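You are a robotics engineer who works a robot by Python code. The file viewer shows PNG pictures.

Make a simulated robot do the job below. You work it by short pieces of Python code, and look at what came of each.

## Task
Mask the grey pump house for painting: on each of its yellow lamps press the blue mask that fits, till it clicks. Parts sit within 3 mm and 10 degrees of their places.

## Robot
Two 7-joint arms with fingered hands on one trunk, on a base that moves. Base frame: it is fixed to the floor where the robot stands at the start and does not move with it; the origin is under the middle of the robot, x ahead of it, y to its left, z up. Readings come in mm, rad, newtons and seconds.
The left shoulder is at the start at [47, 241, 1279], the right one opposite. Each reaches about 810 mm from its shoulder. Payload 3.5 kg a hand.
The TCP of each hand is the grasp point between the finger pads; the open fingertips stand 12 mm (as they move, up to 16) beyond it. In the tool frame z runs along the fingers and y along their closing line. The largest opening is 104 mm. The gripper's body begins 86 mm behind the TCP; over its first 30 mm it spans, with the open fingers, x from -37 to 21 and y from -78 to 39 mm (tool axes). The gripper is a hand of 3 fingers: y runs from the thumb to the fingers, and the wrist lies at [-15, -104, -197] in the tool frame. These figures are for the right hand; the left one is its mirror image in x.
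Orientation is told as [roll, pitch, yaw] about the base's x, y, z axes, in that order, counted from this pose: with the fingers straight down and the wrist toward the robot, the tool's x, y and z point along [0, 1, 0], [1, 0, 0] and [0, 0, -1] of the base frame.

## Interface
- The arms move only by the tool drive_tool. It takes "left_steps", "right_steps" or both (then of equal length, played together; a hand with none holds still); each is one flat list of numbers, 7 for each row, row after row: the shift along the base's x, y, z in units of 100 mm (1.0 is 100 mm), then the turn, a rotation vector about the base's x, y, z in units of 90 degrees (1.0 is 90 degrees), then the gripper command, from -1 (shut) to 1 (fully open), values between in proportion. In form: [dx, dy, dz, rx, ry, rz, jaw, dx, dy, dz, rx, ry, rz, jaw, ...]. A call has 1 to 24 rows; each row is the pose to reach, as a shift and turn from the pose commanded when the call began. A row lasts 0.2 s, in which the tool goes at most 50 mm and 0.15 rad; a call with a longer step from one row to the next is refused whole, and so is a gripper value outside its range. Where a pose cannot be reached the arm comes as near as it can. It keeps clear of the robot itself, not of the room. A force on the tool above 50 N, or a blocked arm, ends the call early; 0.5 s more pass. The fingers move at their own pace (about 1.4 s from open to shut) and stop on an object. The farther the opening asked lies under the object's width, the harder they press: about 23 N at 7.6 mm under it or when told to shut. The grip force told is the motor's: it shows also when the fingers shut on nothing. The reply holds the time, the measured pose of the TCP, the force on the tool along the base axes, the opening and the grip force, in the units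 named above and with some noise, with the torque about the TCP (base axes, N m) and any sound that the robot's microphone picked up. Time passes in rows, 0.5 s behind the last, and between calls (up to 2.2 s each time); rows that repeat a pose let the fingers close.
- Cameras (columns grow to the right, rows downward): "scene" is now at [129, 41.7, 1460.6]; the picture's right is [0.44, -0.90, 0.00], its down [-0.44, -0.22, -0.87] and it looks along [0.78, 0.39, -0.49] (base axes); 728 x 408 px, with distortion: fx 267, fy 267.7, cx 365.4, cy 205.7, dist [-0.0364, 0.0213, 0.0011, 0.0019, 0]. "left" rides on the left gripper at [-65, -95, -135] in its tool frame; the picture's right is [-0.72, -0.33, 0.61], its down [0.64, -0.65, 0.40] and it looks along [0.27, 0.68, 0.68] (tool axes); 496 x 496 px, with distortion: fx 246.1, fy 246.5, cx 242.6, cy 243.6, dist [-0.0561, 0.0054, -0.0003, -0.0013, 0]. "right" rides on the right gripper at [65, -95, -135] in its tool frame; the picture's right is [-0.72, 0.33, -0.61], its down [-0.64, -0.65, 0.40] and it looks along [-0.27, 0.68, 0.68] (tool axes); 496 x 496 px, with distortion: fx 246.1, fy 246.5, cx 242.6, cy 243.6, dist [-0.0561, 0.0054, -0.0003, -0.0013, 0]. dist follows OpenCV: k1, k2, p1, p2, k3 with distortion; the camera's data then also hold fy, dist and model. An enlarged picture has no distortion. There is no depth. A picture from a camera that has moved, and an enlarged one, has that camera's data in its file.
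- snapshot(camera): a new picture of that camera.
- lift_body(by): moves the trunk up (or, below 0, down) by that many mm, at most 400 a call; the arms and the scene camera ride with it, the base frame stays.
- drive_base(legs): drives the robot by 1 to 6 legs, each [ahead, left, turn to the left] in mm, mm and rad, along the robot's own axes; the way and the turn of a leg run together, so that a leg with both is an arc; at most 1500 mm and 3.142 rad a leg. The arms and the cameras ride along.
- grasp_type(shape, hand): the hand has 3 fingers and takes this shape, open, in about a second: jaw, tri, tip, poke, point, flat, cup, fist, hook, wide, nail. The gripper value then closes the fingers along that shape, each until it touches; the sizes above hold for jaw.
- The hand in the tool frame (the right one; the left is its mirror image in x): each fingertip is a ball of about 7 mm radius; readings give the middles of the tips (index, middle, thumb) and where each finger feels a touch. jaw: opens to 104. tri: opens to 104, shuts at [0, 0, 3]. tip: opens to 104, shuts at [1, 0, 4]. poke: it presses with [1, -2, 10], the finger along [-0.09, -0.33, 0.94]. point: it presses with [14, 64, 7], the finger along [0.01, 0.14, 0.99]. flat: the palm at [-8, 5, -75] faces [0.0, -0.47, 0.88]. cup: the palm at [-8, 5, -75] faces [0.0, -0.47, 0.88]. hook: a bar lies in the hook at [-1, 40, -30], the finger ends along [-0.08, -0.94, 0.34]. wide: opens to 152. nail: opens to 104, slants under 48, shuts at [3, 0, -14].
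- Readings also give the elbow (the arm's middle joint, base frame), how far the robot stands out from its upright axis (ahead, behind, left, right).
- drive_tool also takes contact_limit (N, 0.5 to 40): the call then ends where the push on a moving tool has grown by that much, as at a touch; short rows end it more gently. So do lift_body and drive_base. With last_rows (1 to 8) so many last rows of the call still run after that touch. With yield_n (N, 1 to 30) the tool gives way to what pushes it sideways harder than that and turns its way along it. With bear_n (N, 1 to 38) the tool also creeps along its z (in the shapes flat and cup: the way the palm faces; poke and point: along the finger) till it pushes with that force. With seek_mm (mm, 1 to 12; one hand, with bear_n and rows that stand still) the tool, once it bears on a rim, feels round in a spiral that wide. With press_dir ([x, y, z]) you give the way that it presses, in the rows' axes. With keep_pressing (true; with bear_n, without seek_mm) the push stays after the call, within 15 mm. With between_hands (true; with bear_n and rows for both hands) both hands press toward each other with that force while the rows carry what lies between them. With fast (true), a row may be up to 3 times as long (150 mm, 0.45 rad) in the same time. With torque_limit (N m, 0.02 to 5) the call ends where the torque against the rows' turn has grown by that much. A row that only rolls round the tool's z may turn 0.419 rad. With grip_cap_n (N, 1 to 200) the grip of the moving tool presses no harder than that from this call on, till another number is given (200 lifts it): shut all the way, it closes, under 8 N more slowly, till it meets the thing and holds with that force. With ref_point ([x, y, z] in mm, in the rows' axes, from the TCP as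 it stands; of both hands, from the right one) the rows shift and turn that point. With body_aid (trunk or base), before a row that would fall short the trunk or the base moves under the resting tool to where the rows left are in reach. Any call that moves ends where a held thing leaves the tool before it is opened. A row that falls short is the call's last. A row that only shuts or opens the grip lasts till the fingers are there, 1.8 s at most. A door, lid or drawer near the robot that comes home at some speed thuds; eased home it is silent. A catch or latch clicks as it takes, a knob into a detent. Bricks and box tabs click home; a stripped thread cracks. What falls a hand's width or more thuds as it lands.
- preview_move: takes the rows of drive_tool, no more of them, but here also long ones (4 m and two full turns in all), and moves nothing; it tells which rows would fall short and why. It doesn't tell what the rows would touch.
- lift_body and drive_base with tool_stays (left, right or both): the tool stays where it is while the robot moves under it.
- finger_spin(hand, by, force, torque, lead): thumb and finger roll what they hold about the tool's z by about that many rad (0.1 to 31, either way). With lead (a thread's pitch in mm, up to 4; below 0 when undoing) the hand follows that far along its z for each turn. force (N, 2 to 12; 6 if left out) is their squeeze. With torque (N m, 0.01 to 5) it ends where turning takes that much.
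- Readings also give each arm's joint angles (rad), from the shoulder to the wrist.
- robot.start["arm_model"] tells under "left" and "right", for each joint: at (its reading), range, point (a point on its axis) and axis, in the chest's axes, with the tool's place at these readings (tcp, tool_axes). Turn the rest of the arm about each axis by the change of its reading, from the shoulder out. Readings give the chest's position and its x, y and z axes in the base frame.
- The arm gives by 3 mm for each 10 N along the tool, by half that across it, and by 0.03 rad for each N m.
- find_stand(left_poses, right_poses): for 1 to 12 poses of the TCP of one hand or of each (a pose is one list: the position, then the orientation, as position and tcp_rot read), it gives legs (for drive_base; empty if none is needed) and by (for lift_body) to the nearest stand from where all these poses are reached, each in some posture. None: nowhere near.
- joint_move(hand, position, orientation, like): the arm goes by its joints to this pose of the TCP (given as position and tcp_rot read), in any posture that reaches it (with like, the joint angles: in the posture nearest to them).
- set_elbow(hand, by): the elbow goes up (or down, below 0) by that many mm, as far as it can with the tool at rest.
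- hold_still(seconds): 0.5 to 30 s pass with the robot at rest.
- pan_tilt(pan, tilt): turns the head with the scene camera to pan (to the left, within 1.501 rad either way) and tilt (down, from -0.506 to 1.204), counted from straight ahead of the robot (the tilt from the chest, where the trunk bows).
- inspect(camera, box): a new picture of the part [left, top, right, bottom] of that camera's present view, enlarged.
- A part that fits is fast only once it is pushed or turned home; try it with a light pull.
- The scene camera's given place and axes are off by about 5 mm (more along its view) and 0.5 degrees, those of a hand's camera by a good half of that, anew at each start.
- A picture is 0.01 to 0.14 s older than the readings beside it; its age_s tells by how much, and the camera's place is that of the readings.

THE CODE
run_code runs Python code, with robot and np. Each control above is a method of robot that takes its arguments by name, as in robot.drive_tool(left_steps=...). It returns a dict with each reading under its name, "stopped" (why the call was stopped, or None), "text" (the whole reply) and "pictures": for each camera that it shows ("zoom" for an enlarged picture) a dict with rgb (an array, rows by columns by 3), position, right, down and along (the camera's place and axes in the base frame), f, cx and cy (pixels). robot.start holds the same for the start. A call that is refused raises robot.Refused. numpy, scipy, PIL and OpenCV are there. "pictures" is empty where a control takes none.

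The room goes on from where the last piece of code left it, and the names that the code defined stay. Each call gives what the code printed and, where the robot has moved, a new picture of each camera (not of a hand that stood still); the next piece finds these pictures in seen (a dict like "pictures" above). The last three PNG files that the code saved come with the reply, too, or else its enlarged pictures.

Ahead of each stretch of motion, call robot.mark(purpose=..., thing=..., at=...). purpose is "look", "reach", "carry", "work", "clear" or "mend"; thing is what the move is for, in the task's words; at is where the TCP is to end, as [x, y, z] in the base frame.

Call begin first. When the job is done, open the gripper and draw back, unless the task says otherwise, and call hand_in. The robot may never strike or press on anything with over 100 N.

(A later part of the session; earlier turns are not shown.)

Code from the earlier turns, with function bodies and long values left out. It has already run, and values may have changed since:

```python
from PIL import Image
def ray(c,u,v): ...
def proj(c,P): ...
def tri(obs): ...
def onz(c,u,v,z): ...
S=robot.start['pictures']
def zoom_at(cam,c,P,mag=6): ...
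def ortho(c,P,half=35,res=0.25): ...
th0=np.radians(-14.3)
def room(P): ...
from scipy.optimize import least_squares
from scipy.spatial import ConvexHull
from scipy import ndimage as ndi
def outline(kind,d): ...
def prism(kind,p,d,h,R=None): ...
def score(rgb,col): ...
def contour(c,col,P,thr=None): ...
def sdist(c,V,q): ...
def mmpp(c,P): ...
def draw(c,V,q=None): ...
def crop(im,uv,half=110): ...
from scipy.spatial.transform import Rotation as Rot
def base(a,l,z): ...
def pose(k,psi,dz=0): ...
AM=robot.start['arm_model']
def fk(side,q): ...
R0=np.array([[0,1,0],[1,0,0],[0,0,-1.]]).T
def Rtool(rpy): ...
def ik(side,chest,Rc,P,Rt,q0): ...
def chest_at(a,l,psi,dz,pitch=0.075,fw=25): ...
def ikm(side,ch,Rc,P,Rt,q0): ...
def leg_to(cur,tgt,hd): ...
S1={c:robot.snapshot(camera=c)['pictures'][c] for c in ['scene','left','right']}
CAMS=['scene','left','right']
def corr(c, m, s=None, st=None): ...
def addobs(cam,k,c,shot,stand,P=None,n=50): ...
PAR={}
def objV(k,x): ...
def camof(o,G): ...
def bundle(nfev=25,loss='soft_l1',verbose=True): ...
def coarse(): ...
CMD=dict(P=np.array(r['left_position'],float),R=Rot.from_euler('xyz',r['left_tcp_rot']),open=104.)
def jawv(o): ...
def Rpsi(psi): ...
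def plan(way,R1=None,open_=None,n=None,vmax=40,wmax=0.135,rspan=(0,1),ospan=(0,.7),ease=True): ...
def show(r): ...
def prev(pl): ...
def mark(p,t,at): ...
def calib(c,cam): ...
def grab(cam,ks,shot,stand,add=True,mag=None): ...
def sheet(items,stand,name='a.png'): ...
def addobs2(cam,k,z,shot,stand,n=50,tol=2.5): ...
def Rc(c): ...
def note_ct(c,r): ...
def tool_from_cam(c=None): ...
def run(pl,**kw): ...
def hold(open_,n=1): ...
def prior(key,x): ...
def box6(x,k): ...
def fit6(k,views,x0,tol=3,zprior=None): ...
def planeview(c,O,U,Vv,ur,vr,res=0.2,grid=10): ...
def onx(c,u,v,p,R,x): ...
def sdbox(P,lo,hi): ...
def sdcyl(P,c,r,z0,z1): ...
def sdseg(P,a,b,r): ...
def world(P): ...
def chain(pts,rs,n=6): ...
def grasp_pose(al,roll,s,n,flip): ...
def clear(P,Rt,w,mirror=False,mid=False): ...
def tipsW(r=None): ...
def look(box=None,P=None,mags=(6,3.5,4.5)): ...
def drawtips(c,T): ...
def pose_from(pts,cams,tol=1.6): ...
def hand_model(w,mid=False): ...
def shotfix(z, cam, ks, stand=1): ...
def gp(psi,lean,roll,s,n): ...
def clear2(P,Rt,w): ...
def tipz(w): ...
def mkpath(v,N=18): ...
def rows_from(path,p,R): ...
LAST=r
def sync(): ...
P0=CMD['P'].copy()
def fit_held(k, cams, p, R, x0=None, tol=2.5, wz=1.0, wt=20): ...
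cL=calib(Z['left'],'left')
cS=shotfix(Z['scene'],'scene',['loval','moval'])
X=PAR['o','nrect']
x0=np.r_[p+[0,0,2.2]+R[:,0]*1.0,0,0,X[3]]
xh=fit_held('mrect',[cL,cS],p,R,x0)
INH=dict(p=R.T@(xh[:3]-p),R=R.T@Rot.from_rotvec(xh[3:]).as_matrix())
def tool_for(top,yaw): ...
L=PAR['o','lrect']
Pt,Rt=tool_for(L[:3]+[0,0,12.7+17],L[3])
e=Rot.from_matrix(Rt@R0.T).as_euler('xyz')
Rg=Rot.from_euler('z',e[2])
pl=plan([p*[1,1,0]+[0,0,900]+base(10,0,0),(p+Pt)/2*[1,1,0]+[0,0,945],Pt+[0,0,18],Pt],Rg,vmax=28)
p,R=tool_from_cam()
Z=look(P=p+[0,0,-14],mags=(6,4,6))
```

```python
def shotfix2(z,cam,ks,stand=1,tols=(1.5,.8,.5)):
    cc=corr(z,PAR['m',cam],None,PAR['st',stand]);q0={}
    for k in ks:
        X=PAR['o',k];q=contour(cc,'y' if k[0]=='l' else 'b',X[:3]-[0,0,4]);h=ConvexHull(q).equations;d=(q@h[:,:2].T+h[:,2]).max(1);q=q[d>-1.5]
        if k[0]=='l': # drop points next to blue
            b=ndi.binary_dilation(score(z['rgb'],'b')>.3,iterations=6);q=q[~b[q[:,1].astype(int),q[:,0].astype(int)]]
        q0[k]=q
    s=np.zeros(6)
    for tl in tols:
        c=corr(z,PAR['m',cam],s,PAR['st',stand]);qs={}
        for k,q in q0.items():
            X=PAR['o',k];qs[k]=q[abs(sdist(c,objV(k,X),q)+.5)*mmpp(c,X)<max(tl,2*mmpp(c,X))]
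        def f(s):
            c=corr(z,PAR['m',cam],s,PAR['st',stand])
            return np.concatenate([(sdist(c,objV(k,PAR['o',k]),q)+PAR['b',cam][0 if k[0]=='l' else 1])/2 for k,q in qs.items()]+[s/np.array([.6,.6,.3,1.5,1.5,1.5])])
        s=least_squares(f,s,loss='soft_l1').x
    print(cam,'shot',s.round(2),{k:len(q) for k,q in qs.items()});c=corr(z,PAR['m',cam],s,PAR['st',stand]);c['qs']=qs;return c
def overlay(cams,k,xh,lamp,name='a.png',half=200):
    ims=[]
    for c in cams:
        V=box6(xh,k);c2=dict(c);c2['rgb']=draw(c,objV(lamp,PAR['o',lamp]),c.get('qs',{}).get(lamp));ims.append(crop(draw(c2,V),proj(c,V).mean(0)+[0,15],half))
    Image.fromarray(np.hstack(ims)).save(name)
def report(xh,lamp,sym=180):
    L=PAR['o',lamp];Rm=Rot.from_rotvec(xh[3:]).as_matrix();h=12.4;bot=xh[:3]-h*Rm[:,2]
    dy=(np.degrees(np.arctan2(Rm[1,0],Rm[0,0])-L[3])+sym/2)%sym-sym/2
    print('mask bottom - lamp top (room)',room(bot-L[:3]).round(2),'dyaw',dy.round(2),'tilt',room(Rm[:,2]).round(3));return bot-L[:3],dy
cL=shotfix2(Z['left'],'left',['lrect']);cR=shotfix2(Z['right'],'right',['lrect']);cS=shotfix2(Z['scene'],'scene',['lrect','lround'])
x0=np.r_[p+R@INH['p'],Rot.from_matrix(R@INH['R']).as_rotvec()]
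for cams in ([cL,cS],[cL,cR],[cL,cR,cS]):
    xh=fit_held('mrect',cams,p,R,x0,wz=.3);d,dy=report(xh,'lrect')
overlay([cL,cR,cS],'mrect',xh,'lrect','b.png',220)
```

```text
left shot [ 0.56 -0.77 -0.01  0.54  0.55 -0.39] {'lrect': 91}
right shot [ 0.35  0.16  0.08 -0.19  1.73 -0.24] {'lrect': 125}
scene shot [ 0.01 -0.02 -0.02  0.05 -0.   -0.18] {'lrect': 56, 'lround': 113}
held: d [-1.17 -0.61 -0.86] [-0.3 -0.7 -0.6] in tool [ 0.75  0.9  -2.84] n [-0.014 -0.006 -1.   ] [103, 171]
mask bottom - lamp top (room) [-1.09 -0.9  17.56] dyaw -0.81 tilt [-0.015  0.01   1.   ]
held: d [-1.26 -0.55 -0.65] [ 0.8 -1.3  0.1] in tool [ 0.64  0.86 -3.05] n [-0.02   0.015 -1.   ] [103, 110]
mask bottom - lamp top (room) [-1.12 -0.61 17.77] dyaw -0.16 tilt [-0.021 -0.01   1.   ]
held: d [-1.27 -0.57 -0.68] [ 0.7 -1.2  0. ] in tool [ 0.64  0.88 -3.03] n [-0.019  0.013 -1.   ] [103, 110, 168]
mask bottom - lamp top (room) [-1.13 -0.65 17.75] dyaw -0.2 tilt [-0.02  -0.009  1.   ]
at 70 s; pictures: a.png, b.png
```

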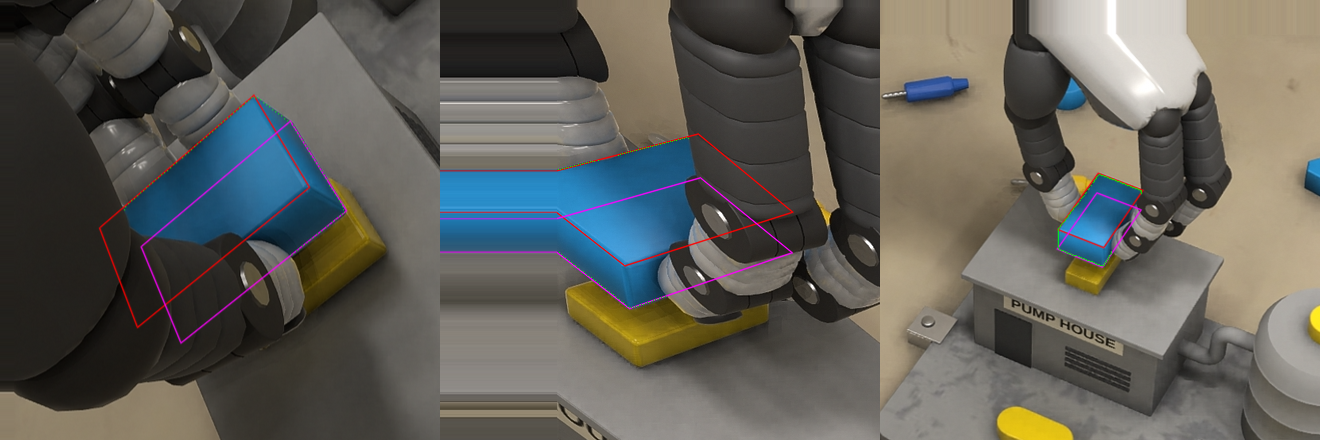

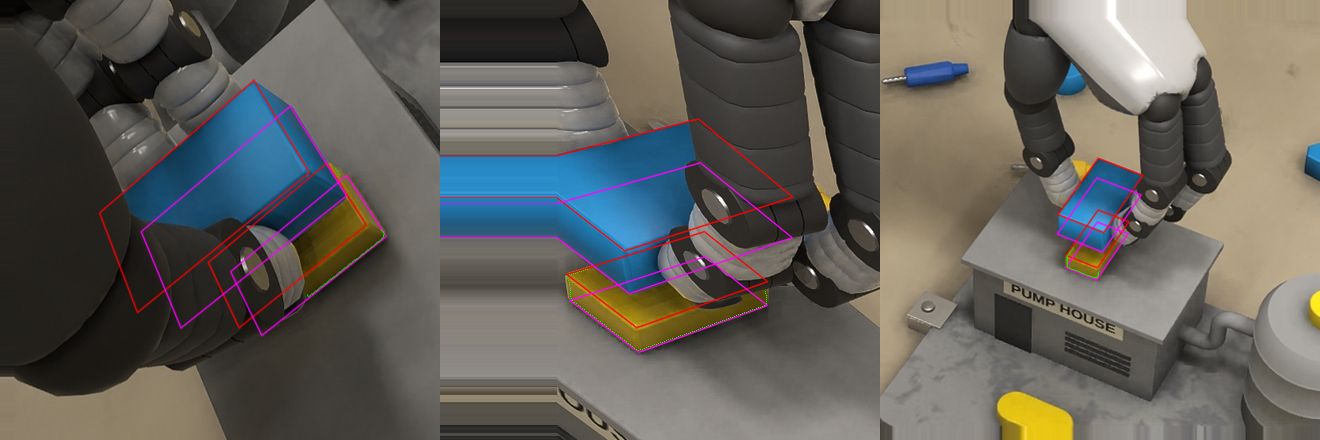

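```python
INH=dict(p=R.T@(xh[:3]-p),R=R.T@Rot.from_rotvec(xh[3:]).as_matrix())
GOAL=p-d   # TCP (by camera) at which the mask's rim meets the lamp's top
mark('carry','blue rectangular mask',GOAL-[0,0,8])
r=run(plan([CMD['P']+(GOAL-p)+[0,0,2.5]],n=4))
p,R=tool_from_cam();print('off',room(p-GOAL))
Z=look(P=p+[0,0,-8],mags=(6,4.5,6))
cL=shotfix2(Z['left'],'left',['lrect']);cR=shotfix2(Z['right'],'right',['lrect']);cS=shotfix2(Z['scene'],'scene',['lround'])
x0=np.r_[p+R@INH['p'],Rot.from_matrix(R@INH['R']).as_rotvec()]
xh=fit_held('mrect',[cL,cR,cS],p,R,x0,wz=.5);d,dy=report(xh,'lrect')
overlay([cL,cR,cS],'mrect',xh,'lrect','b.png',220)
```

```text
{'stopped': None, 'time_s': 70.9, 'left_position': [1065.4, 122.7, 902.4], 'left_tcp_rot': [-0.002, -0.002, -1.845], 'left_force': [-0.8, 0.1, 0.6], 'left_ft_torque': [0.0, 0.0, -0.02], 'left_opening': 19.1, 'left_grasp_force': 9.8, 'left_fingertips': [[-5.8, 16.0, 4.0], [10.8, 16.7, 3.1], [-0.5, -17.0, 3.3]], 'left_joint angles': [1.25, 0.316, -1.052, 0.323, 1.744, -1.415, -1.761], 'left_elbow': [841.6, 252.6, 1179.0]}
left_touch: [[-6.1, 11.8, 3.9], [10.7, 11.0, 3.6], [0.0, -12.3, 3.0]] | left joints allow a turn about the tool's z of: [0.0, -3.316] | chest position: [477.4, 23.6, 1281.4]
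cmd [1068.   122.5  903.3] err [-2.6  0.2 -0.9]
tcp by cam [1067.3  121.8  904.7] rp [ 0.    -0.004] psi -91.2
off [-0.165 -0.941  2.776]
left shot [ 0.55  0.9  -0.04 -0.68  0.51 -0.06] {'lrect': 62}
right shot [ 0.36  0.15  0.09 -0.53  1.8  -0.05] {'lrect': 109}
scene shot [-0.03 -0.02 -0.    0.06 -0.14 -0.01] {'lround': 117}
held: d [ 0.13  1.35 -0.64] [-0.6  0.3 -0. ] in tool [ 0.4  -0.45 -2.39] n [-0.017  0.002 -1.   ] [75, 106, 157]
mask bottom - lamp top (room) [-0.41  0.26  2.13] dyaw -0.1 tilt [-0.017  0.002  1.   ]
at 71 s; pictures: scene, left, a.png, b.png
```

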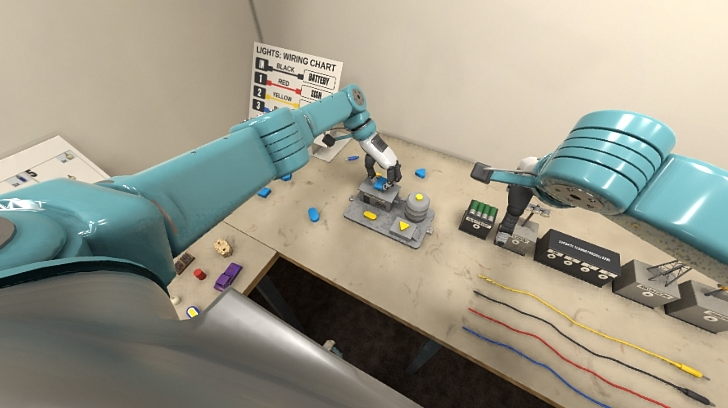

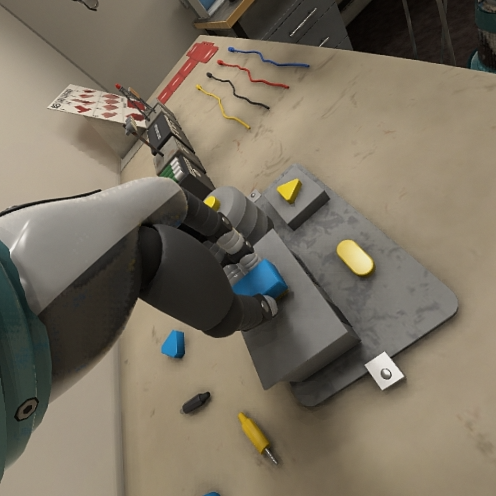

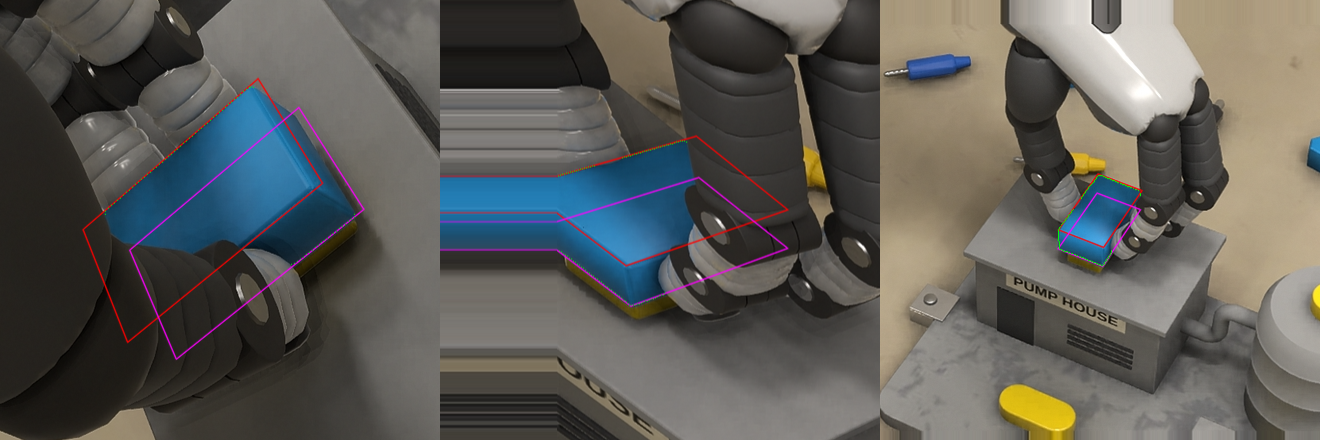

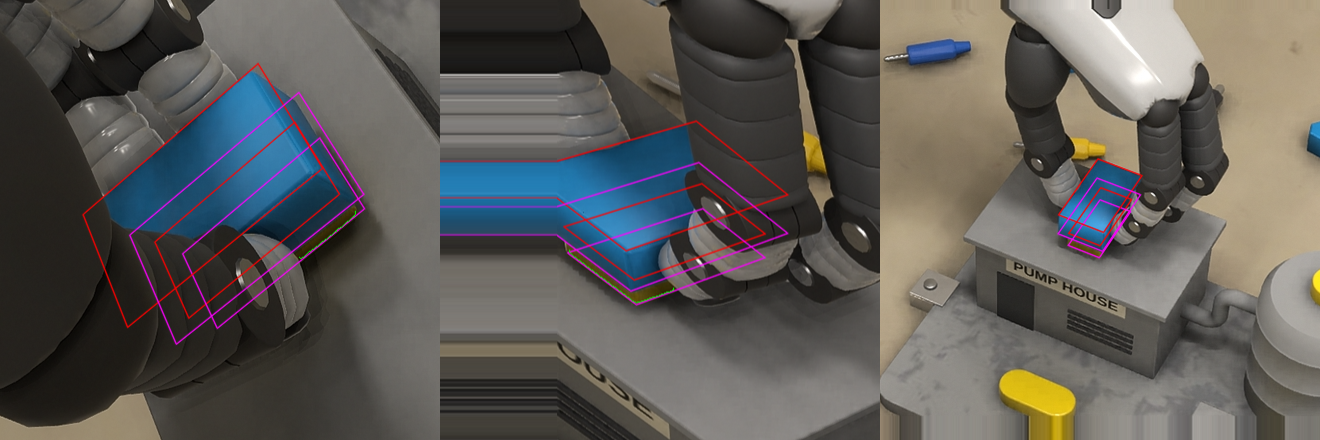

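```python
xh=fit_held('mrect',[cR,cS],p,R,x0,wz=.5);d,dy=report(xh,'lrect')
cL=corr(Z['left'],PAR['m','left'],np.array([0.56,-0.77,-0.01,0.54,0.55,-0.39]))
xh=fit_held('mrect',[cL,cR,cS],p,R,x0,wz=.5);d,dy=report(xh,'lrect')
overlay([cL,cR,cS],'mrect',xh,'lrect','b.png',220)
pv=prev(plan([CMD['P']-[0,0,20]],n=4,ease=False))
```

```text
held: d [ 0.51  1.46 -1.1 ] [0.2 0.3 0.2] in tool [ 0.74 -0.67 -1.94] n [-0.013  0.016 -1.   ] [106, 164]
mask bottom - lamp top (room) [-0.11  0.64  1.68] dyaw 0.15 tilt [-0.013 -0.012  1.   ]
held: d [-0.78  0.84  0.5 ] [-1.   0.8  0.1] in tool [-0.34  0.28 -3.53] n [-0.01  -0.007 -1.   ] [83, 106, 137]
mask bottom - lamp top (room) [-1.25 -0.57  3.28] dyaw 0.02 tilt [-0.01   0.011  1.   ]
4 rows: left hand would fall short: row 2, 3, 4 (row 2: the arm is stretched; short by 4.0 mm and 0.0 rad; the last pose is in reach with the trunk moved by -100.0 mm; with body_aid the robot looks for a place from which the rows are in reach)
left fingertips at the last pose, as now bent (base frame): [[1056.0, 108.0, 879.0], [1072.0, 103.0, 879.0], [1071.0, 139.0, 880.0]]
at 71 s; pictures: scene, a.png, b.png
```

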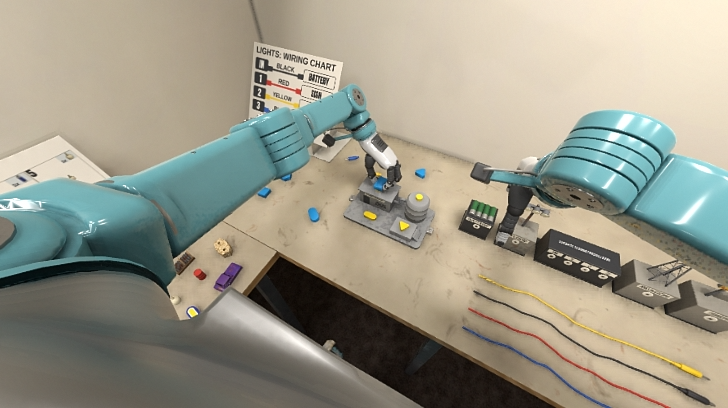

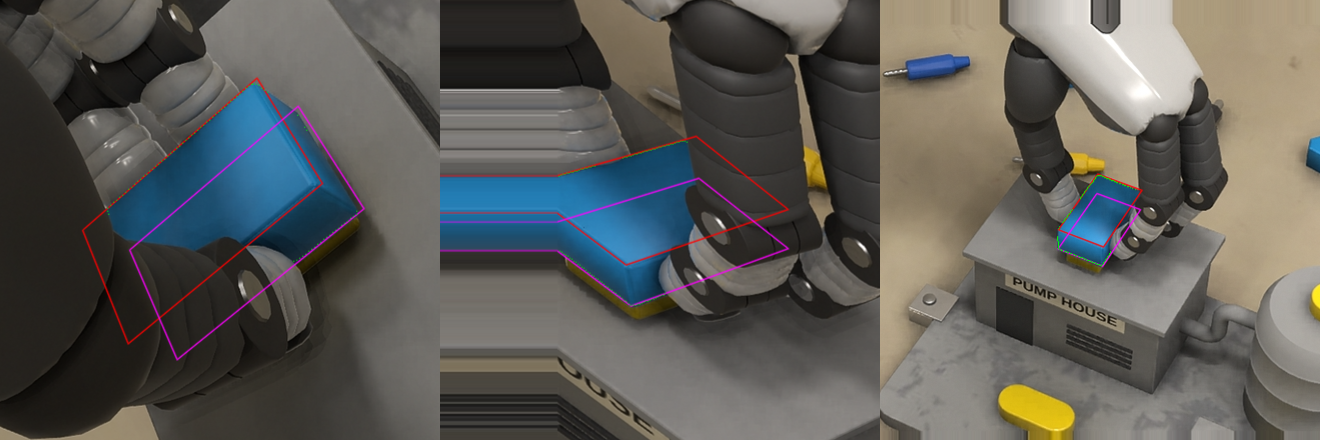

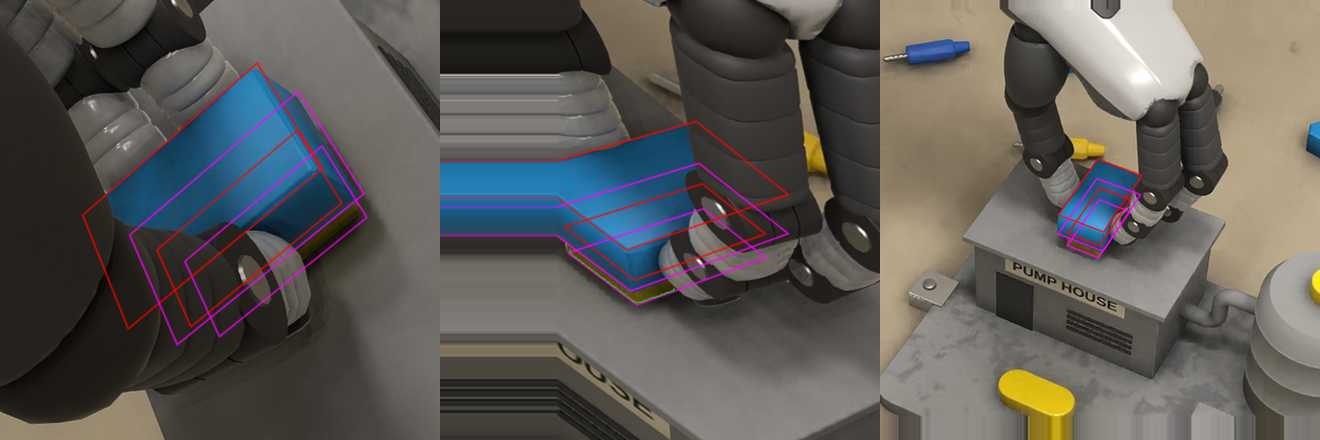

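```python
cS0=calib(robot.snapshot(camera='scene')['pictures']['scene'],'scene')
print('table edge',room(onz(cS0,278,251,821.5)),room(onz(cS0,440,342,821.5)))
print('legF',room(onz(calib(S['right'],'right'),135,305,0)),room(onz(cS0,410,374,0)),'legL',room(onz(calib(S['scene'],'scene'),359,381,0)))
cR1=calib(S1['right'],'right');cS1=calib(S1['scene'],'scene')
print('flood top',room(tri([(cR1,258,257),(cS1,538,210)])[0]),'beacon',room(tri([(cR1,375,346),(cS1,702,264)])[0]))
todo=[('lrect',(1004,382,888),-91),('moval',(867,521,832),-127),('loval',(938,377,838),-90),('mtri',(1173,317,832),-71),('ltri',(939,278,854),-120),('mround',(1166,480,832),-50),('lround',(1006,270,906),-80)]
for st in [(440,140,0,0),(545,190,-12,0),(560,200,-15,0),(545,190,-12,-60),(530,190,-15,-60),(560,200,-10,-60),(520,190,-15,-100),(550,200,-20,-40)]:
    ch,Rc_=chest_at(*st,fw=28);o=[]
    for k,P,psi in todo:
        q,e,mg,pts=ikm('left',ch,Rc_,base(*P),Rtool([0,0,np.radians(psi)+th0]),np.array(AM['left']['at']))
        o.append('%4.2f/e%4.2f/z%4d'%(mg,q[3],pts[3][2]) if e<1 else 'X%4d          '%e)
    print(st,' '.join(o))
```

```text
table edge [729.966 537.193 821.5  ] [727.568  97.212 821.5  ]
legF [800.559  84.078   0.   ] [782.867  73.012   0.   ] legL [667.116 589.578   0.   ]
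flood top [1113.531   -9.999  901.843] beacon [1051.433 -265.404  980.604]
(440, 140, 0, 0) 0.46/e0.49/z1161 0.45/e0.75/z1153 0.79/e1.02/z1111 X  93           0.60/e0.70/z1142 X  83           0.78/e0.94/z1139
(545, 190, -12, 0) 0.84/e1.68/z1130 0.74/e1.68/z1171 0.69/e1.83/z1108 0.60/e0.64/z1112 0.84/e1.68/z1116 0.81/e0.84/z1096 0.70/e1.81/z1114
(560, 200, -15, 0) 0.72/e1.79/z1132 0.73/e1.78/z1197 0.59/e1.92/z1119 0.89/e0.92/z1095 0.73/e1.78/z1115 1.03/e1.07/z1088 0.59/e1.92/z1103
(545, 190, -12, -60) 0.72/e1.79/z1104 0.67/e1.84/z1155 0.53/e1.98/z1081 0.89/e0.92/z1068 0.70/e1.82/z1089 0.96/e1.07/z1062 0.60/e1.92/z1082
(530, 190, -15, -60) 0.74/e1.77/z1105 0.70/e1.82/z1179 0.55/e1.96/z1085 0.85/e0.89/z1070 0.71/e1.80/z1090 0.94/e1.03/z1061 0.61/e1.91/z1075
(560, 200, -10, -60) 0.68/e1.83/z1096 0.62/e1.89/z1151 0.50/e2.01/z1072 0.93/e0.98/z1065 0.68/e1.84/z1084 0.98/e1.15/z1060 0.57/e1.94/z1075
(520, 190, -15, -100) 0.73/e1.78/z1086 0.65/e1.86/z1171 0.51/e2.00/z1065 0.87/e0.92/z1052 0.68/e1.83/z1073 0.91/e1.06/z1044 0.61/e1.91/z1060
(550, 200, -20, -40) 0.61/e1.90/z1119 0.62/e1.90/z1237 0.46/e2.05/z1148 0.97/e1.14/z1069 0.59/e1.92/z1095 0.98/e1.23/z1064 0.48/e2.04/z1087
at 71 s; pictures: none, as the robot has not moved
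```

```python
for st in [(560,230,-20,0),(550,220,-22,0),(555,225,-17,0),(545,215,-25,0)]:
    ch,Rc_=chest_at(*st,fw=28);o=[]
    for k,P,psi in todo:
        q,e,mg,pts=ikm('left',ch,Rc_,base(*P),Rtool([0,0,np.radians(psi)+th0]),np.array(AM['left']['at']))
        o.append('%4.2f/e%4.2f/z%4d'%(mg,q[3],pts[3][2]) if e<1 else 'X%4d          '%e)
    print(st,round(np.hypot(st[0]-790,st[1]-80)),' '.join(o))
r=robot.inspect(camera='left',box=[330,0,496,140])
print(LAST['robot x, y, heading'],room(np.r_[LAST['chest position']]))
```

```text
(560, 230, -20, 0) 275 0.63/e1.88/z1134 0.63/e1.88/z1238 0.52/e2.00/z1141 1.03/e1.07/z1089 0.67/e1.84/z1106 1.06/e1.22/z1084 0.53/e1.98/z1097
(550, 220, -22, 0) 278 0.65/e1.86/z1136 0.67/e1.84/z1255 0.53/e1.98/z1160 1.01/e1.05/z1091 0.67/e1.84/z1105 1.05/e1.18/z1087 0.53/e1.98/z1109
(555, 225, -17, 0) 276 0.69/e1.82/z1127 0.68/e1.83/z1198 0.57/e1.95/z1118 0.91/e0.94/z1094 0.74/e1.78/z1111 1.04/e1.13/z1084 0.60/e1.92/z1099
(545, 215, -25, 0) 280 0.64/e1.87/z1159 0.59/e1.84/z1267 0.52/e1.99/z1194 1.01/e1.09/z1089 0.64/e1.87/z1111 1.03/e1.19/z1084 0.50/e2.01/z1122
[452.1, 29.9, -0.244] [ 456.779  140.786 1281.4  ]
at 71 s; pictures: 316_zoom.png
```

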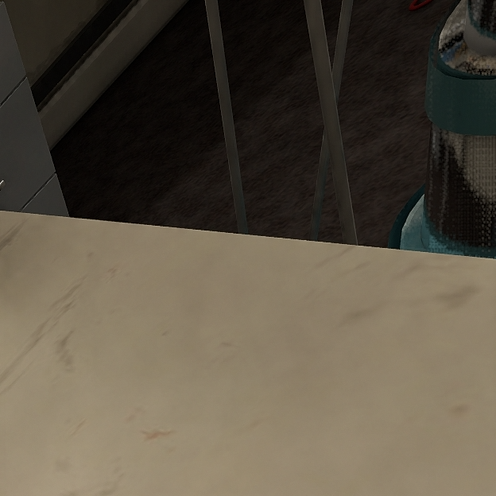

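```python
mark('carry','blue rectangular mask',GOAL+[0,0,17])
r=run(plan([CMD['P']+[0,0,14]],n=3))
leg=leg_to(r['robot x, y, heading'],base(552,220,0),th0+np.radians(-19));print(leg)
r=robot.drive_base(legs=[leg],tool_stays='left');LAST=r;show(r);print(r['robot x, y, heading'],r['right_position'])
p,R=sync();print(room(p),room(p-GOAL),Rot.from_matrix(R@R0.T).as_euler('xyz'))
```

```text
{'stopped': None, 'time_s': 72.0, 'left_position': [1066.9, 122.4, 918.1], 'left_tcp_rot': [0.0, 0.0, -1.844], 'left_force': [-0.2, 0.0, 0.3], 'left_ft_torque': [-0.04, 0.03, 0.02], 'left_opening': 19.3, 'left_grasp_force': 9.8, 'left_fingertips': [[-5.8, 16.0, 4.0], [11.0, 16.2, 4.0], [-0.5, -17.0, 3.3]], 'left_joint angles': [1.241, 0.375, -1.049, 0.461, 1.737, -1.422, -1.676], 'left_elbow': [841.9, 267.6, 1178.8]}
left_touch: [[-6.2, 12.2, 4.7], [11.1, 11.8, 2.7], [0.2, -12.6, 2.9]] | left joints allow a turn about the tool's z of: [0.0, -3.491] | chest position: [477.5, 23.2, 1281.4]
cmd [1068.   122.5  917.3] err [-1.1 -0.1  0.8]
tcp by cam [1067.1  121.8  918.2] rp [ 0.003 -0.001] psi -91.3
[107.31350731551133, 98.4570494906757, -0.3371946409141118]
{'stopped': None, 'time_s': 75.7, 'left_position': [1065.1, 123.2, 917.7], 'left_tcp_rot': [-0.005, -0.002, -1.842], 'left_force': [-0.8, 0.1, -0.1], 'left_ft_torque': [0.0, -0.03, -0.03], 'left_opening': 19.3, 'left_grasp_force': 10.0, 'left_fingertips': [[-5.8, 16.0, 4.0], [11.0, 16.2, 4.0], [-0.5, -17.0, 3.3]], 'left_joint angles': [0.723, 1.311, -1.065, 1.887, 1.791, -0.826, -0.981], 'left_elbow': [977.0, 448.2, 1207.1]}
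left_touch: [[-6.1, 10.1, 4.0], [10.6, 11.5, 2.3], [0.2, -12.5, 2.8]] | chest position: [609.2, 60.3, 1281.1]
[585.1, 75.5, -0.584] [948.1, -218.8, 1079.6]
[1001.666  381.962  917.86 ] [-2.654 -0.601 15.945] [-0.003 -0.001 -1.845]
at 76 s; pictures: scene, right, left
```

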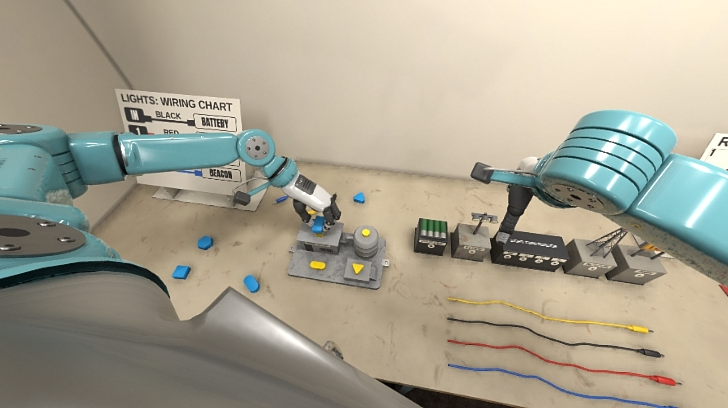

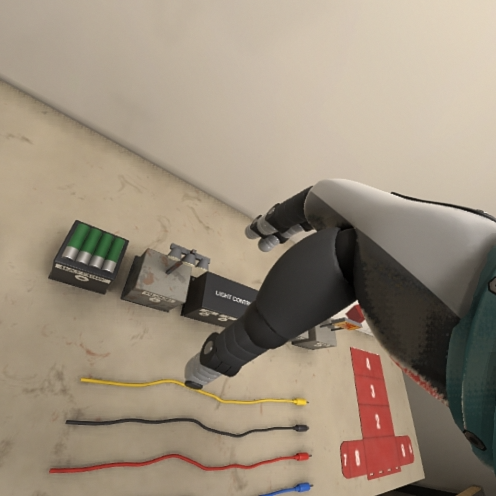

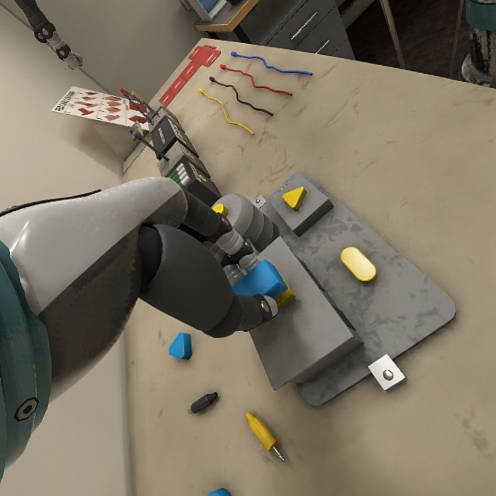

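```python
PAR['st',2]=np.zeros(3)
G=grab('scene',['loval','ltri','lround','moval','mtri'],'scene8',2)
for k,z in G.items(): addobs2('scene',k,z,'scene8',2,tol=5)
G2=grab('left',['loval','ltri','mtri'],'left8',2)
for k,z in G2.items(): addobs2('left',k,z,'left8',2,tol=4)
bundle(12)
sheet([('scene',k,z) for k,z in G.items()]+[('left',k,z) for k,z in G2.items()],2,'c.png')
ST=2
def calib(c,cam): return corr(c,PAR['m',cam],None,PAR['st',ST])
def look(P,mags=(6,4)):
    out={}
    for cam,m in zip(CAMS,mags):
        c0=calib(robot.snapshot(camera=cam)['pictures'][cam],cam)
        out[cam]=zoom_at(cam,c0,P,m)
    return out
p,R=tool_from_cam()
Z=look(p+[0,0,-14])
cL=shotfix2(Z['left'],'left',['lrect'],2);cS=shotfix2(Z['scene'],'scene',['lrect','lround'],2)
x0=np.r_[p+R@INH['p'],Rot.from_matrix(R@INH['R']).as_rotvec()]
xh=fit_held('mrect',[cL,cS],p,R,x0,wz=.5,tol=3.5);d,dy=report(xh,'lrect')
overlay([cL,cS],'mrect',xh,'lrect','b.png',220)
```

```text
it 11 step 0.044
('m', 'scene') [ 4.07  0.57 -6.97  7.43 -3.23 -3.3 ] [0.8 1.  1.1 0.8 1.1 0.9]
('b', 'scene') [0.61 0.19] [0.1 0.1]
('m', 'left') [-3.97  2.99 -0.26  0.24 -1.23 -0.34] [0.9 0.6 1.  0.8 0.8 0.8]
('b', 'left') [0.3  0.09] [0.2 0.2]
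('m', 'right') [-0.79  0.7  -0.38 -4.12  1.68  2.72] [1.  0.7 1.  1.  1.  1. ]
('b', 'right') [0.48 0.22] [0.2 0.2]
lrect [1068.3  121.7  892.4] room [1005.1  381.8  892.4] psi 0.6 [32.94 15.97  8.14] [-0. -0.] sd [0.3 0.3 1.4]
loval [1001.5  134.1  839.1] room [937.3 377.3 839.1] psi 90.2 [37.11 17.48  7.67] [ 0. -0.] sd [0.3 0.3 1.4]
ltri [978.6  37.9 856.3] room [939.  278.4 856.3] psi 180.3 [ 8.72 14.49  8.06] [-0. -0.] sd [0.3 0.3 1.4]
lround [1041.5   13.   908.1] room [1006.   269.8  908.1] psi 12.8 [17.21 17.    7.89] [ 0. -0.] sd [0.4 0.3 1.4]
mrect [930.5 374.6 835. ] room [809.1 592.8 835. ] psi 110.3 [39.63 22.63 12.75] [0. 0.] sd [0.3 0.3 1.5]
moval [969.2 291.  834.9] room [867.2 521.4 834.9] psi 53.2 [44.24 24.33 12.27] [ 0.  -0.1] sd [0.3 0.2 1.4]
mtri [1214.4   17.9  835.4] room [1172.4  317.3  835.4] psi 109.0 [12.25 17.98 12.81] [ 0. -0.] sd [0.5 0.4 1.5]
mround [1248.7  177.4  835.5] room [1166.2  480.3  835.5] psi 11.2 [24.01 23.   12.97] [-0. -0.] sd [0.5 0.4 1.5]
('st', 0) [-0.3  -0.3  -0.89] [0.6 0.6 0.7]
('st', 1) [-0.  0.  0.] [0. 0. 0.]
nrect [919.6 180.5 836.3] room [846.5 402.  836.3] psi -2.4 [39.46 22.17 11.92] [-0. -0.] sd [0.3 0.3 1.5]
('st', 2) [0.55 0.68 0.24] [0.4 0.4 0.8]
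[('left0', 'ltri', 0.9), ('left1', 'loval', 1.1), ('left8', 'loval', 0.8)]
left shot [ 0.08 -0.32  0.01  0.3   0.08 -0.23] {'lrect': 79}
scene shot [-0.    0.    0.05  0.    0.29 -0.33] {'lrect': 63, 'lround': 125}
held: d [ 2.03  0.74 -0.41] [-1.9  1.6 -0.5] in tool [ 2.39 -0.37 -2.63] n [-0.002 -0.025 -1.   ] [104, 198]
mask bottom - lamp top (room) [-1.06  0.19 15.64] dyaw -0.72 tilt [0.002 0.027 1.   ]
at 76 s; pictures: c.png, a.png, b.png
```

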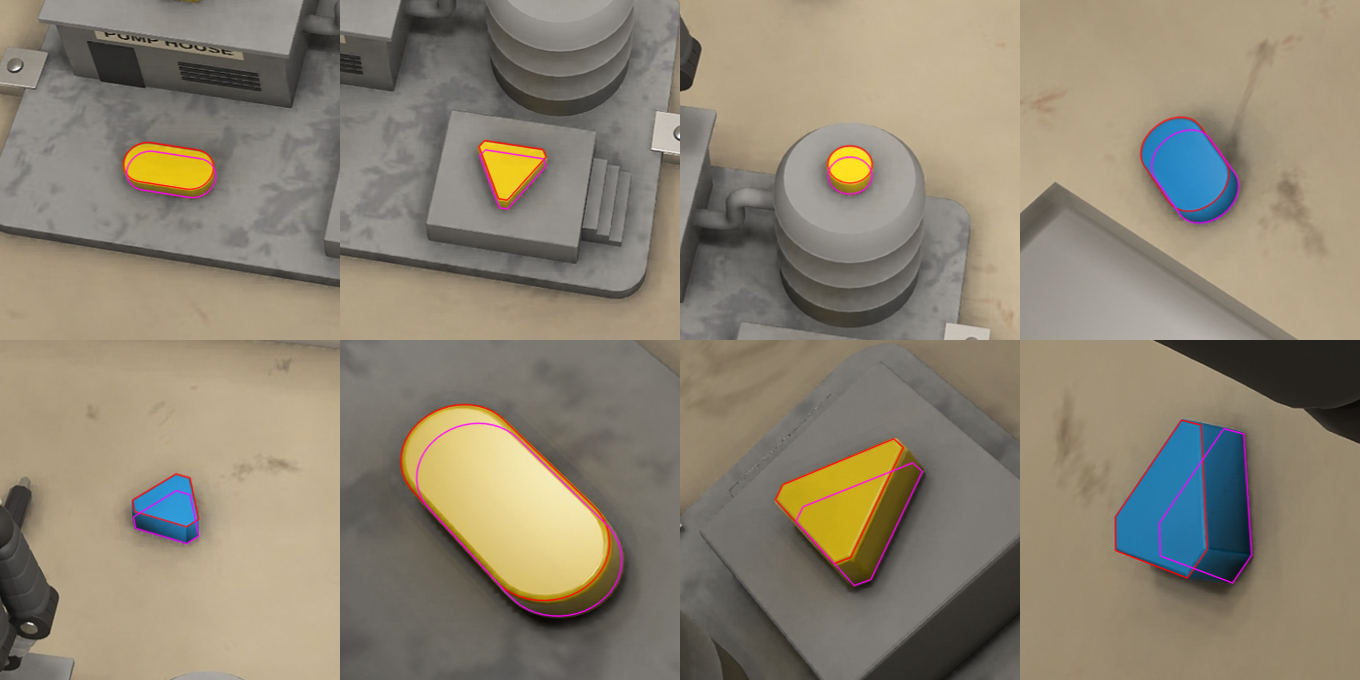

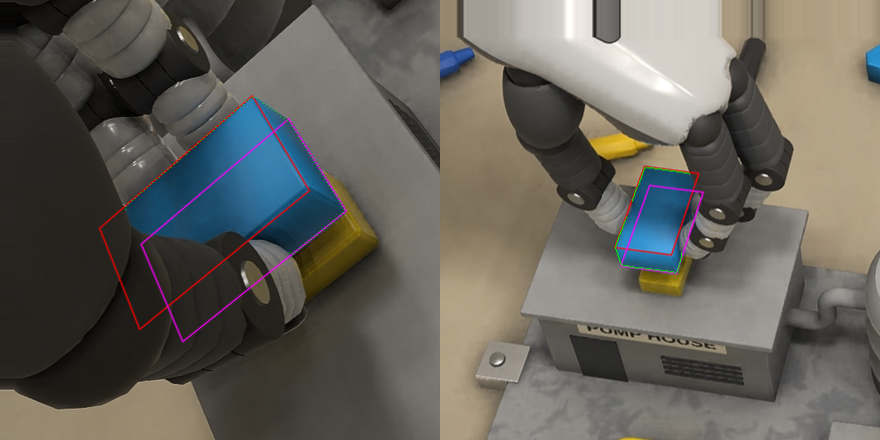

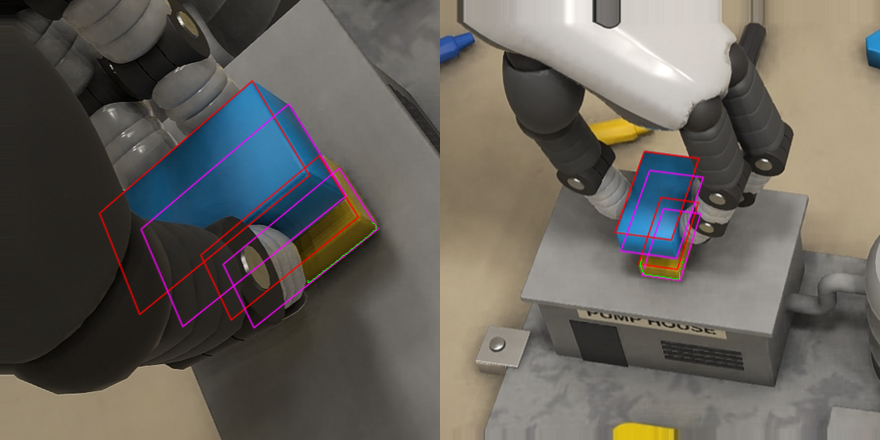

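```python
GOAL=p-base(-1.25,0.2,15.7)
mark('carry','blue rectangular mask',GOAL-[0,0,8])
r=run(plan([GOAL+[0,0,4.5],GOAL+[0,0,2.5]],Rot.from_euler('z',-1.845+np.radians(.4)),n=4))
p,R=tool_from_cam();off=p-GOAL;print('off',room(off))
mark('work','blue rectangular mask',GOAL-[0,0,8])
w1=CMD['P']-off*[1,1,0]-[0,0,1];w2=w1-[0,0,13]
rows=np.array([np.r_[(w1-CMD['P']+(w2-w1)*t)/100,0,0,0,jawv(CMD['open'])] for t in np.linspace(0,1,13)])
r=run((rows,dict(P=w2,R=CMD['R'],open=CMD['open'])),contact_limit=5)
p,R=tool_from_cam();print('off',room(p-GOAL))
Z=look(p+[0,0,-6],(6,4.5))
Image.fromarray(Z['left']['rgb']).save('b.png');Image.fromarray(Z['scene']['rgb']).save('c.png')
```

```text
{'stopped': None, 'time_s': 76.8, 'left_position': [1066.1, 121.8, 904.0], 'left_tcp_rot': [-0.005, 0.0, -1.834], 'left_force': [-0.8, 0.7, 0.1], 'left_ft_torque': [-0.03, -0.04, 0.02], 'left_opening': 19.0, 'left_grasp_force': 10.1, 'left_fingertips': [[-5.8, 16.0, 4.0], [11.0, 16.2, 4.0], [1.6, -17.6, 3.1]], 'left_joint angles': [0.703, 1.288, -1.073, 1.857, 1.78, -0.801, -0.993], 'left_elbow': [979.8, 444.4, 1199.0]}
left_touch: [[-6.5, 10.4, 4.2], [10.4, 10.8, 3.5], [0.6, -11.5, 3.1]] | left joints allow a turn about the tool's z of: [2.793, -0.349] | chest position: [610.5, 59.3, 1281.5]
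cmd [1066.1  122.2  904.7] err [-0.  -0.4 -0.7]
tcp by cam [1066.8  121.4  905.1] rp [-0.004 -0.001] psi -90.7
off [ 0.863 -0.584  2.975]
{'stopped': "stopped in row 13 (left hand): the force on the tool changed by as much as was asked; the commanded pose now lies on the row's line, as far along as the tool got", 'time_s': 79.9, 'left_position': [1064.3, 122.4, 894.8], 'left_tcp_rot': [-0.005, 0.0, -1.834], 'left_force': [0.9, -1.8, 0.9], 'left_ft_torque': [-0.05, -0.02, -0.02], 'left_opening': 20.6, 'left_grasp_force': 9.9, 'left_fingertips': [[-5.8, 16.0, 4.0], [10.2, 17.1, 3.9], [0.0, -17.1, 2.8]], 'left_joint angles': [0.688, 1.274, -1.079, 1.84, 1.777, -0.787, -1.011], 'left_elbow': [976.0, 443.3, 1192.8]}
left_touch: [[-5.1, 12.2, 4.6], [9.9, 12.3, 4.1], [0.0, -12.4, 2.8]] | left joints allow a turn about the tool's z of: [2.793, -0.349] | chest position: [610.4, 59.2, 1281.5] | heard: snap | stopped in row 13 (left hand): the force on the tool changed by as much as was asked; the commanded pose now lies on the row's line, as far along as the tool got
cmd [1064.3  122.4  894.8] err [-1.1 -0.6  4.1]
tcp by cam [1066.6  123.   894.7] rp [-0.005 -0.002] psi -90.8
off [ 0.251  0.917 -7.477]
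at 80 s; pictures: scene, left, b.png, c.png
```

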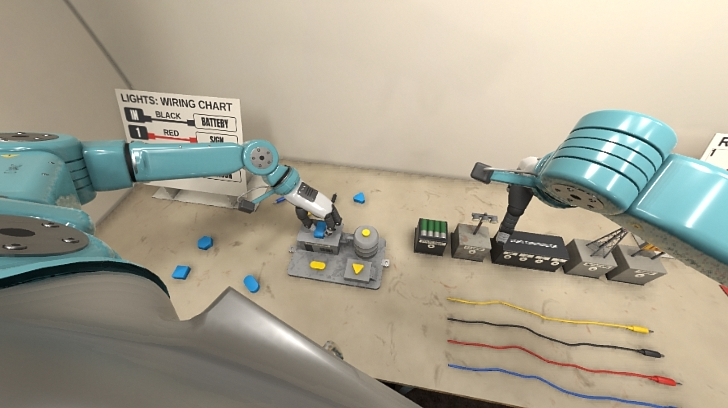

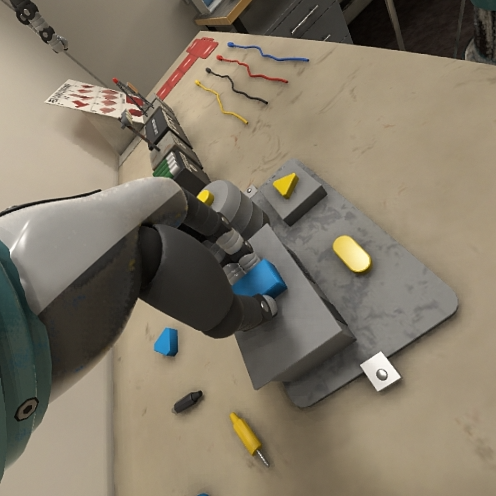

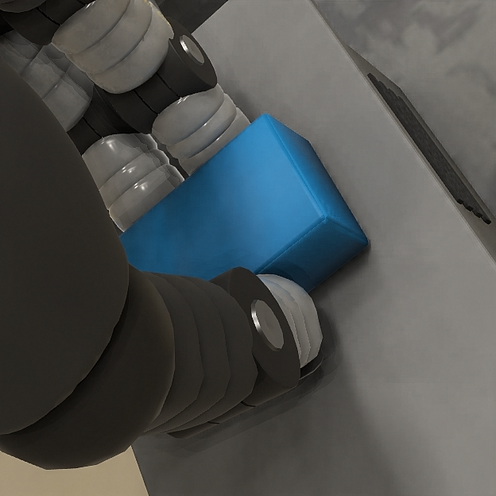

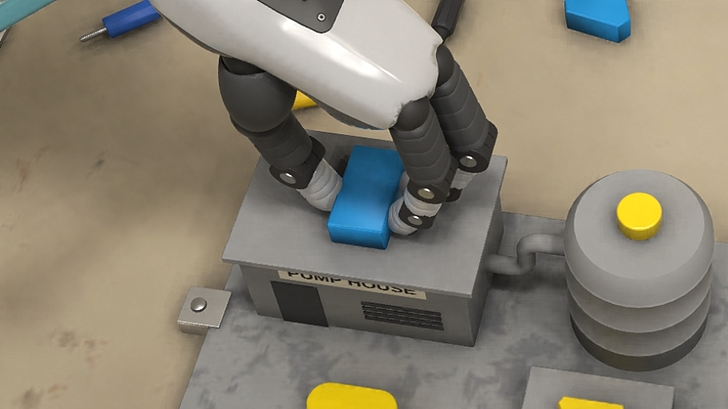

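```python
def pull(dz,n=3,m=3):
    rows=[np.r_[0,0,dz*min(1,(i+1)/n)/100,0,0,0,jawv(CMD['open'])] for i in range(n+m)]
    return run((np.array(rows),dict(P=CMD['P']+[0,0,dz],R=CMD['R'],open=CMD['open'])))
mark('work','blue rectangular mask',CMD['P']+[0,0,1.5])
zb4=Z['scene']
r=pull(1.6)
z2=look(p+[0,0,-6],(6,4.5))
Image.fromarray(np.hstack([zb4['rgb'][100:330,230:500],z2['scene']['rgb'][100:330,230:500]])).resize((1080,460),Image.BICUBIC).save('c.png')
```

```text
{'stopped': None, 'time_s': 81.2, 'left_position': [1064.3, 122.8, 895.3], 'left_tcp_rot': [-0.005, -0.002, -1.834], 'left_force': [0.0, -2.9, -1.6], 'left_ft_torque': [0.01, 0.01, -0.01], 'left_opening': 19.8, 'left_grasp_force': 9.9, 'left_fingertips': [[-5.9, 16.6, 3.2], [10.2, 17.1, 3.9], [0.0, -17.1, 2.8]], 'left_joint angles': [0.686, 1.278, -1.077, 1.84, 1.78, -0.787, -1.012], 'left_elbow': [976.7, 444.4, 1198.6]}
left_mean force: [0.65, -3.32, -1.58] | left_touch: [[-5.7, 12.1, 4.2], [10.4, 11.8, 4.1], [-0.2, -11.4, 3.1]] | left joints allow a turn about the tool's z of: [2.793, -0.349] | chest position: [610.6, 59.0, 1281.5]
cmd [1064.3  122.4  896.4] err [ 0.   0.4 -1.1]
tcp by cam [1066.5  123.4  895.1] rp [-0.005 -0.003] psi -90.8
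at 81 s; pictures: scene, c.png
```

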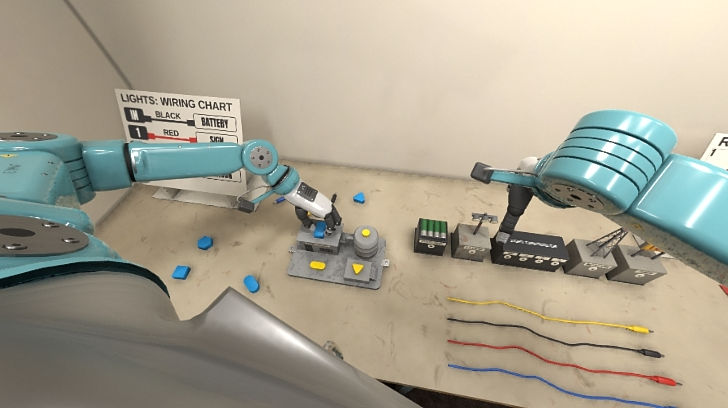

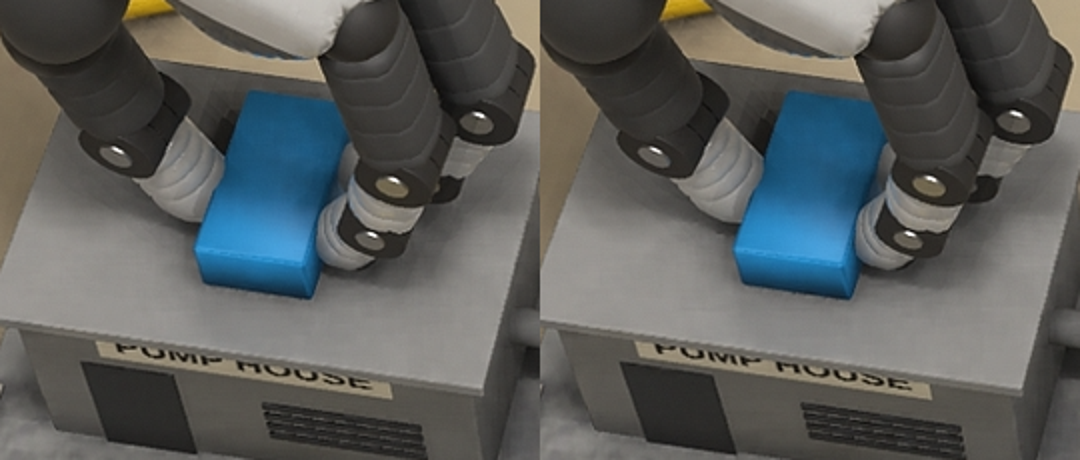

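```python
def pull(d,n=3,m=3):
    d=np.array(d,float);rows=[np.r_[d*min(1,(i+1)/n)/100,0,0,0,jawv(CMD['open'])] for i in range(n+m)]
    return run((np.array(rows),dict(P=CMD['P']+d,R=CMD['R'],open=CMD['open'])))
r=pull([0.1,-0.9,1.0],2,3)
z2=look(p+[0,0,-6],(6,4.5))
Image.fromarray(np.hstack([zb4['rgb'][100:330,230:500],z2['scene']['rgb'][100:330,230:500]])).resize((1080,460),Image.BICUBIC).save('c.png')
```

```text
{'stopped': None, 'time_s': 82.3, 'left_position': [1065.8, 122.3, 894.9], 'left_tcp_rot': [-0.005, 0.0, -1.834], 'left_force': [1.0, 0.8, -2.5], 'left_ft_torque': [-0.01, -0.01, 0.01], 'left_opening': 19.5, 'left_grasp_force': 10.0, 'left_fingertips': [[-5.7, 15.5, 4.4], [10.2, 17.1, 3.9], [0.0, -17.1, 2.8]], 'left_joint angles': [0.689, 1.274, -1.077, 1.841, 1.773, -0.789, -1.005], 'left_elbow': [975.9, 443.9, 1195.9]}
left_mean force: [0.65, 0.31, -2.19] | left_touch: [[-5.8, 11.7, 4.2], [10.2, 11.2, 3.2], [-0.1, -11.8, 3.2]] | left joints allow a turn about the tool's z of: [2.793, -0.349] | chest position: [610.7, 59.5, 1281.5]
cmd [1064.4  121.5  897.4] err [ 1.4  0.8 -2.5]
tcp by cam [1065.9  122.5  894.7] rp [-0.005 -0.001] psi -90.8
at 82 s; pictures: scene, c.png
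```

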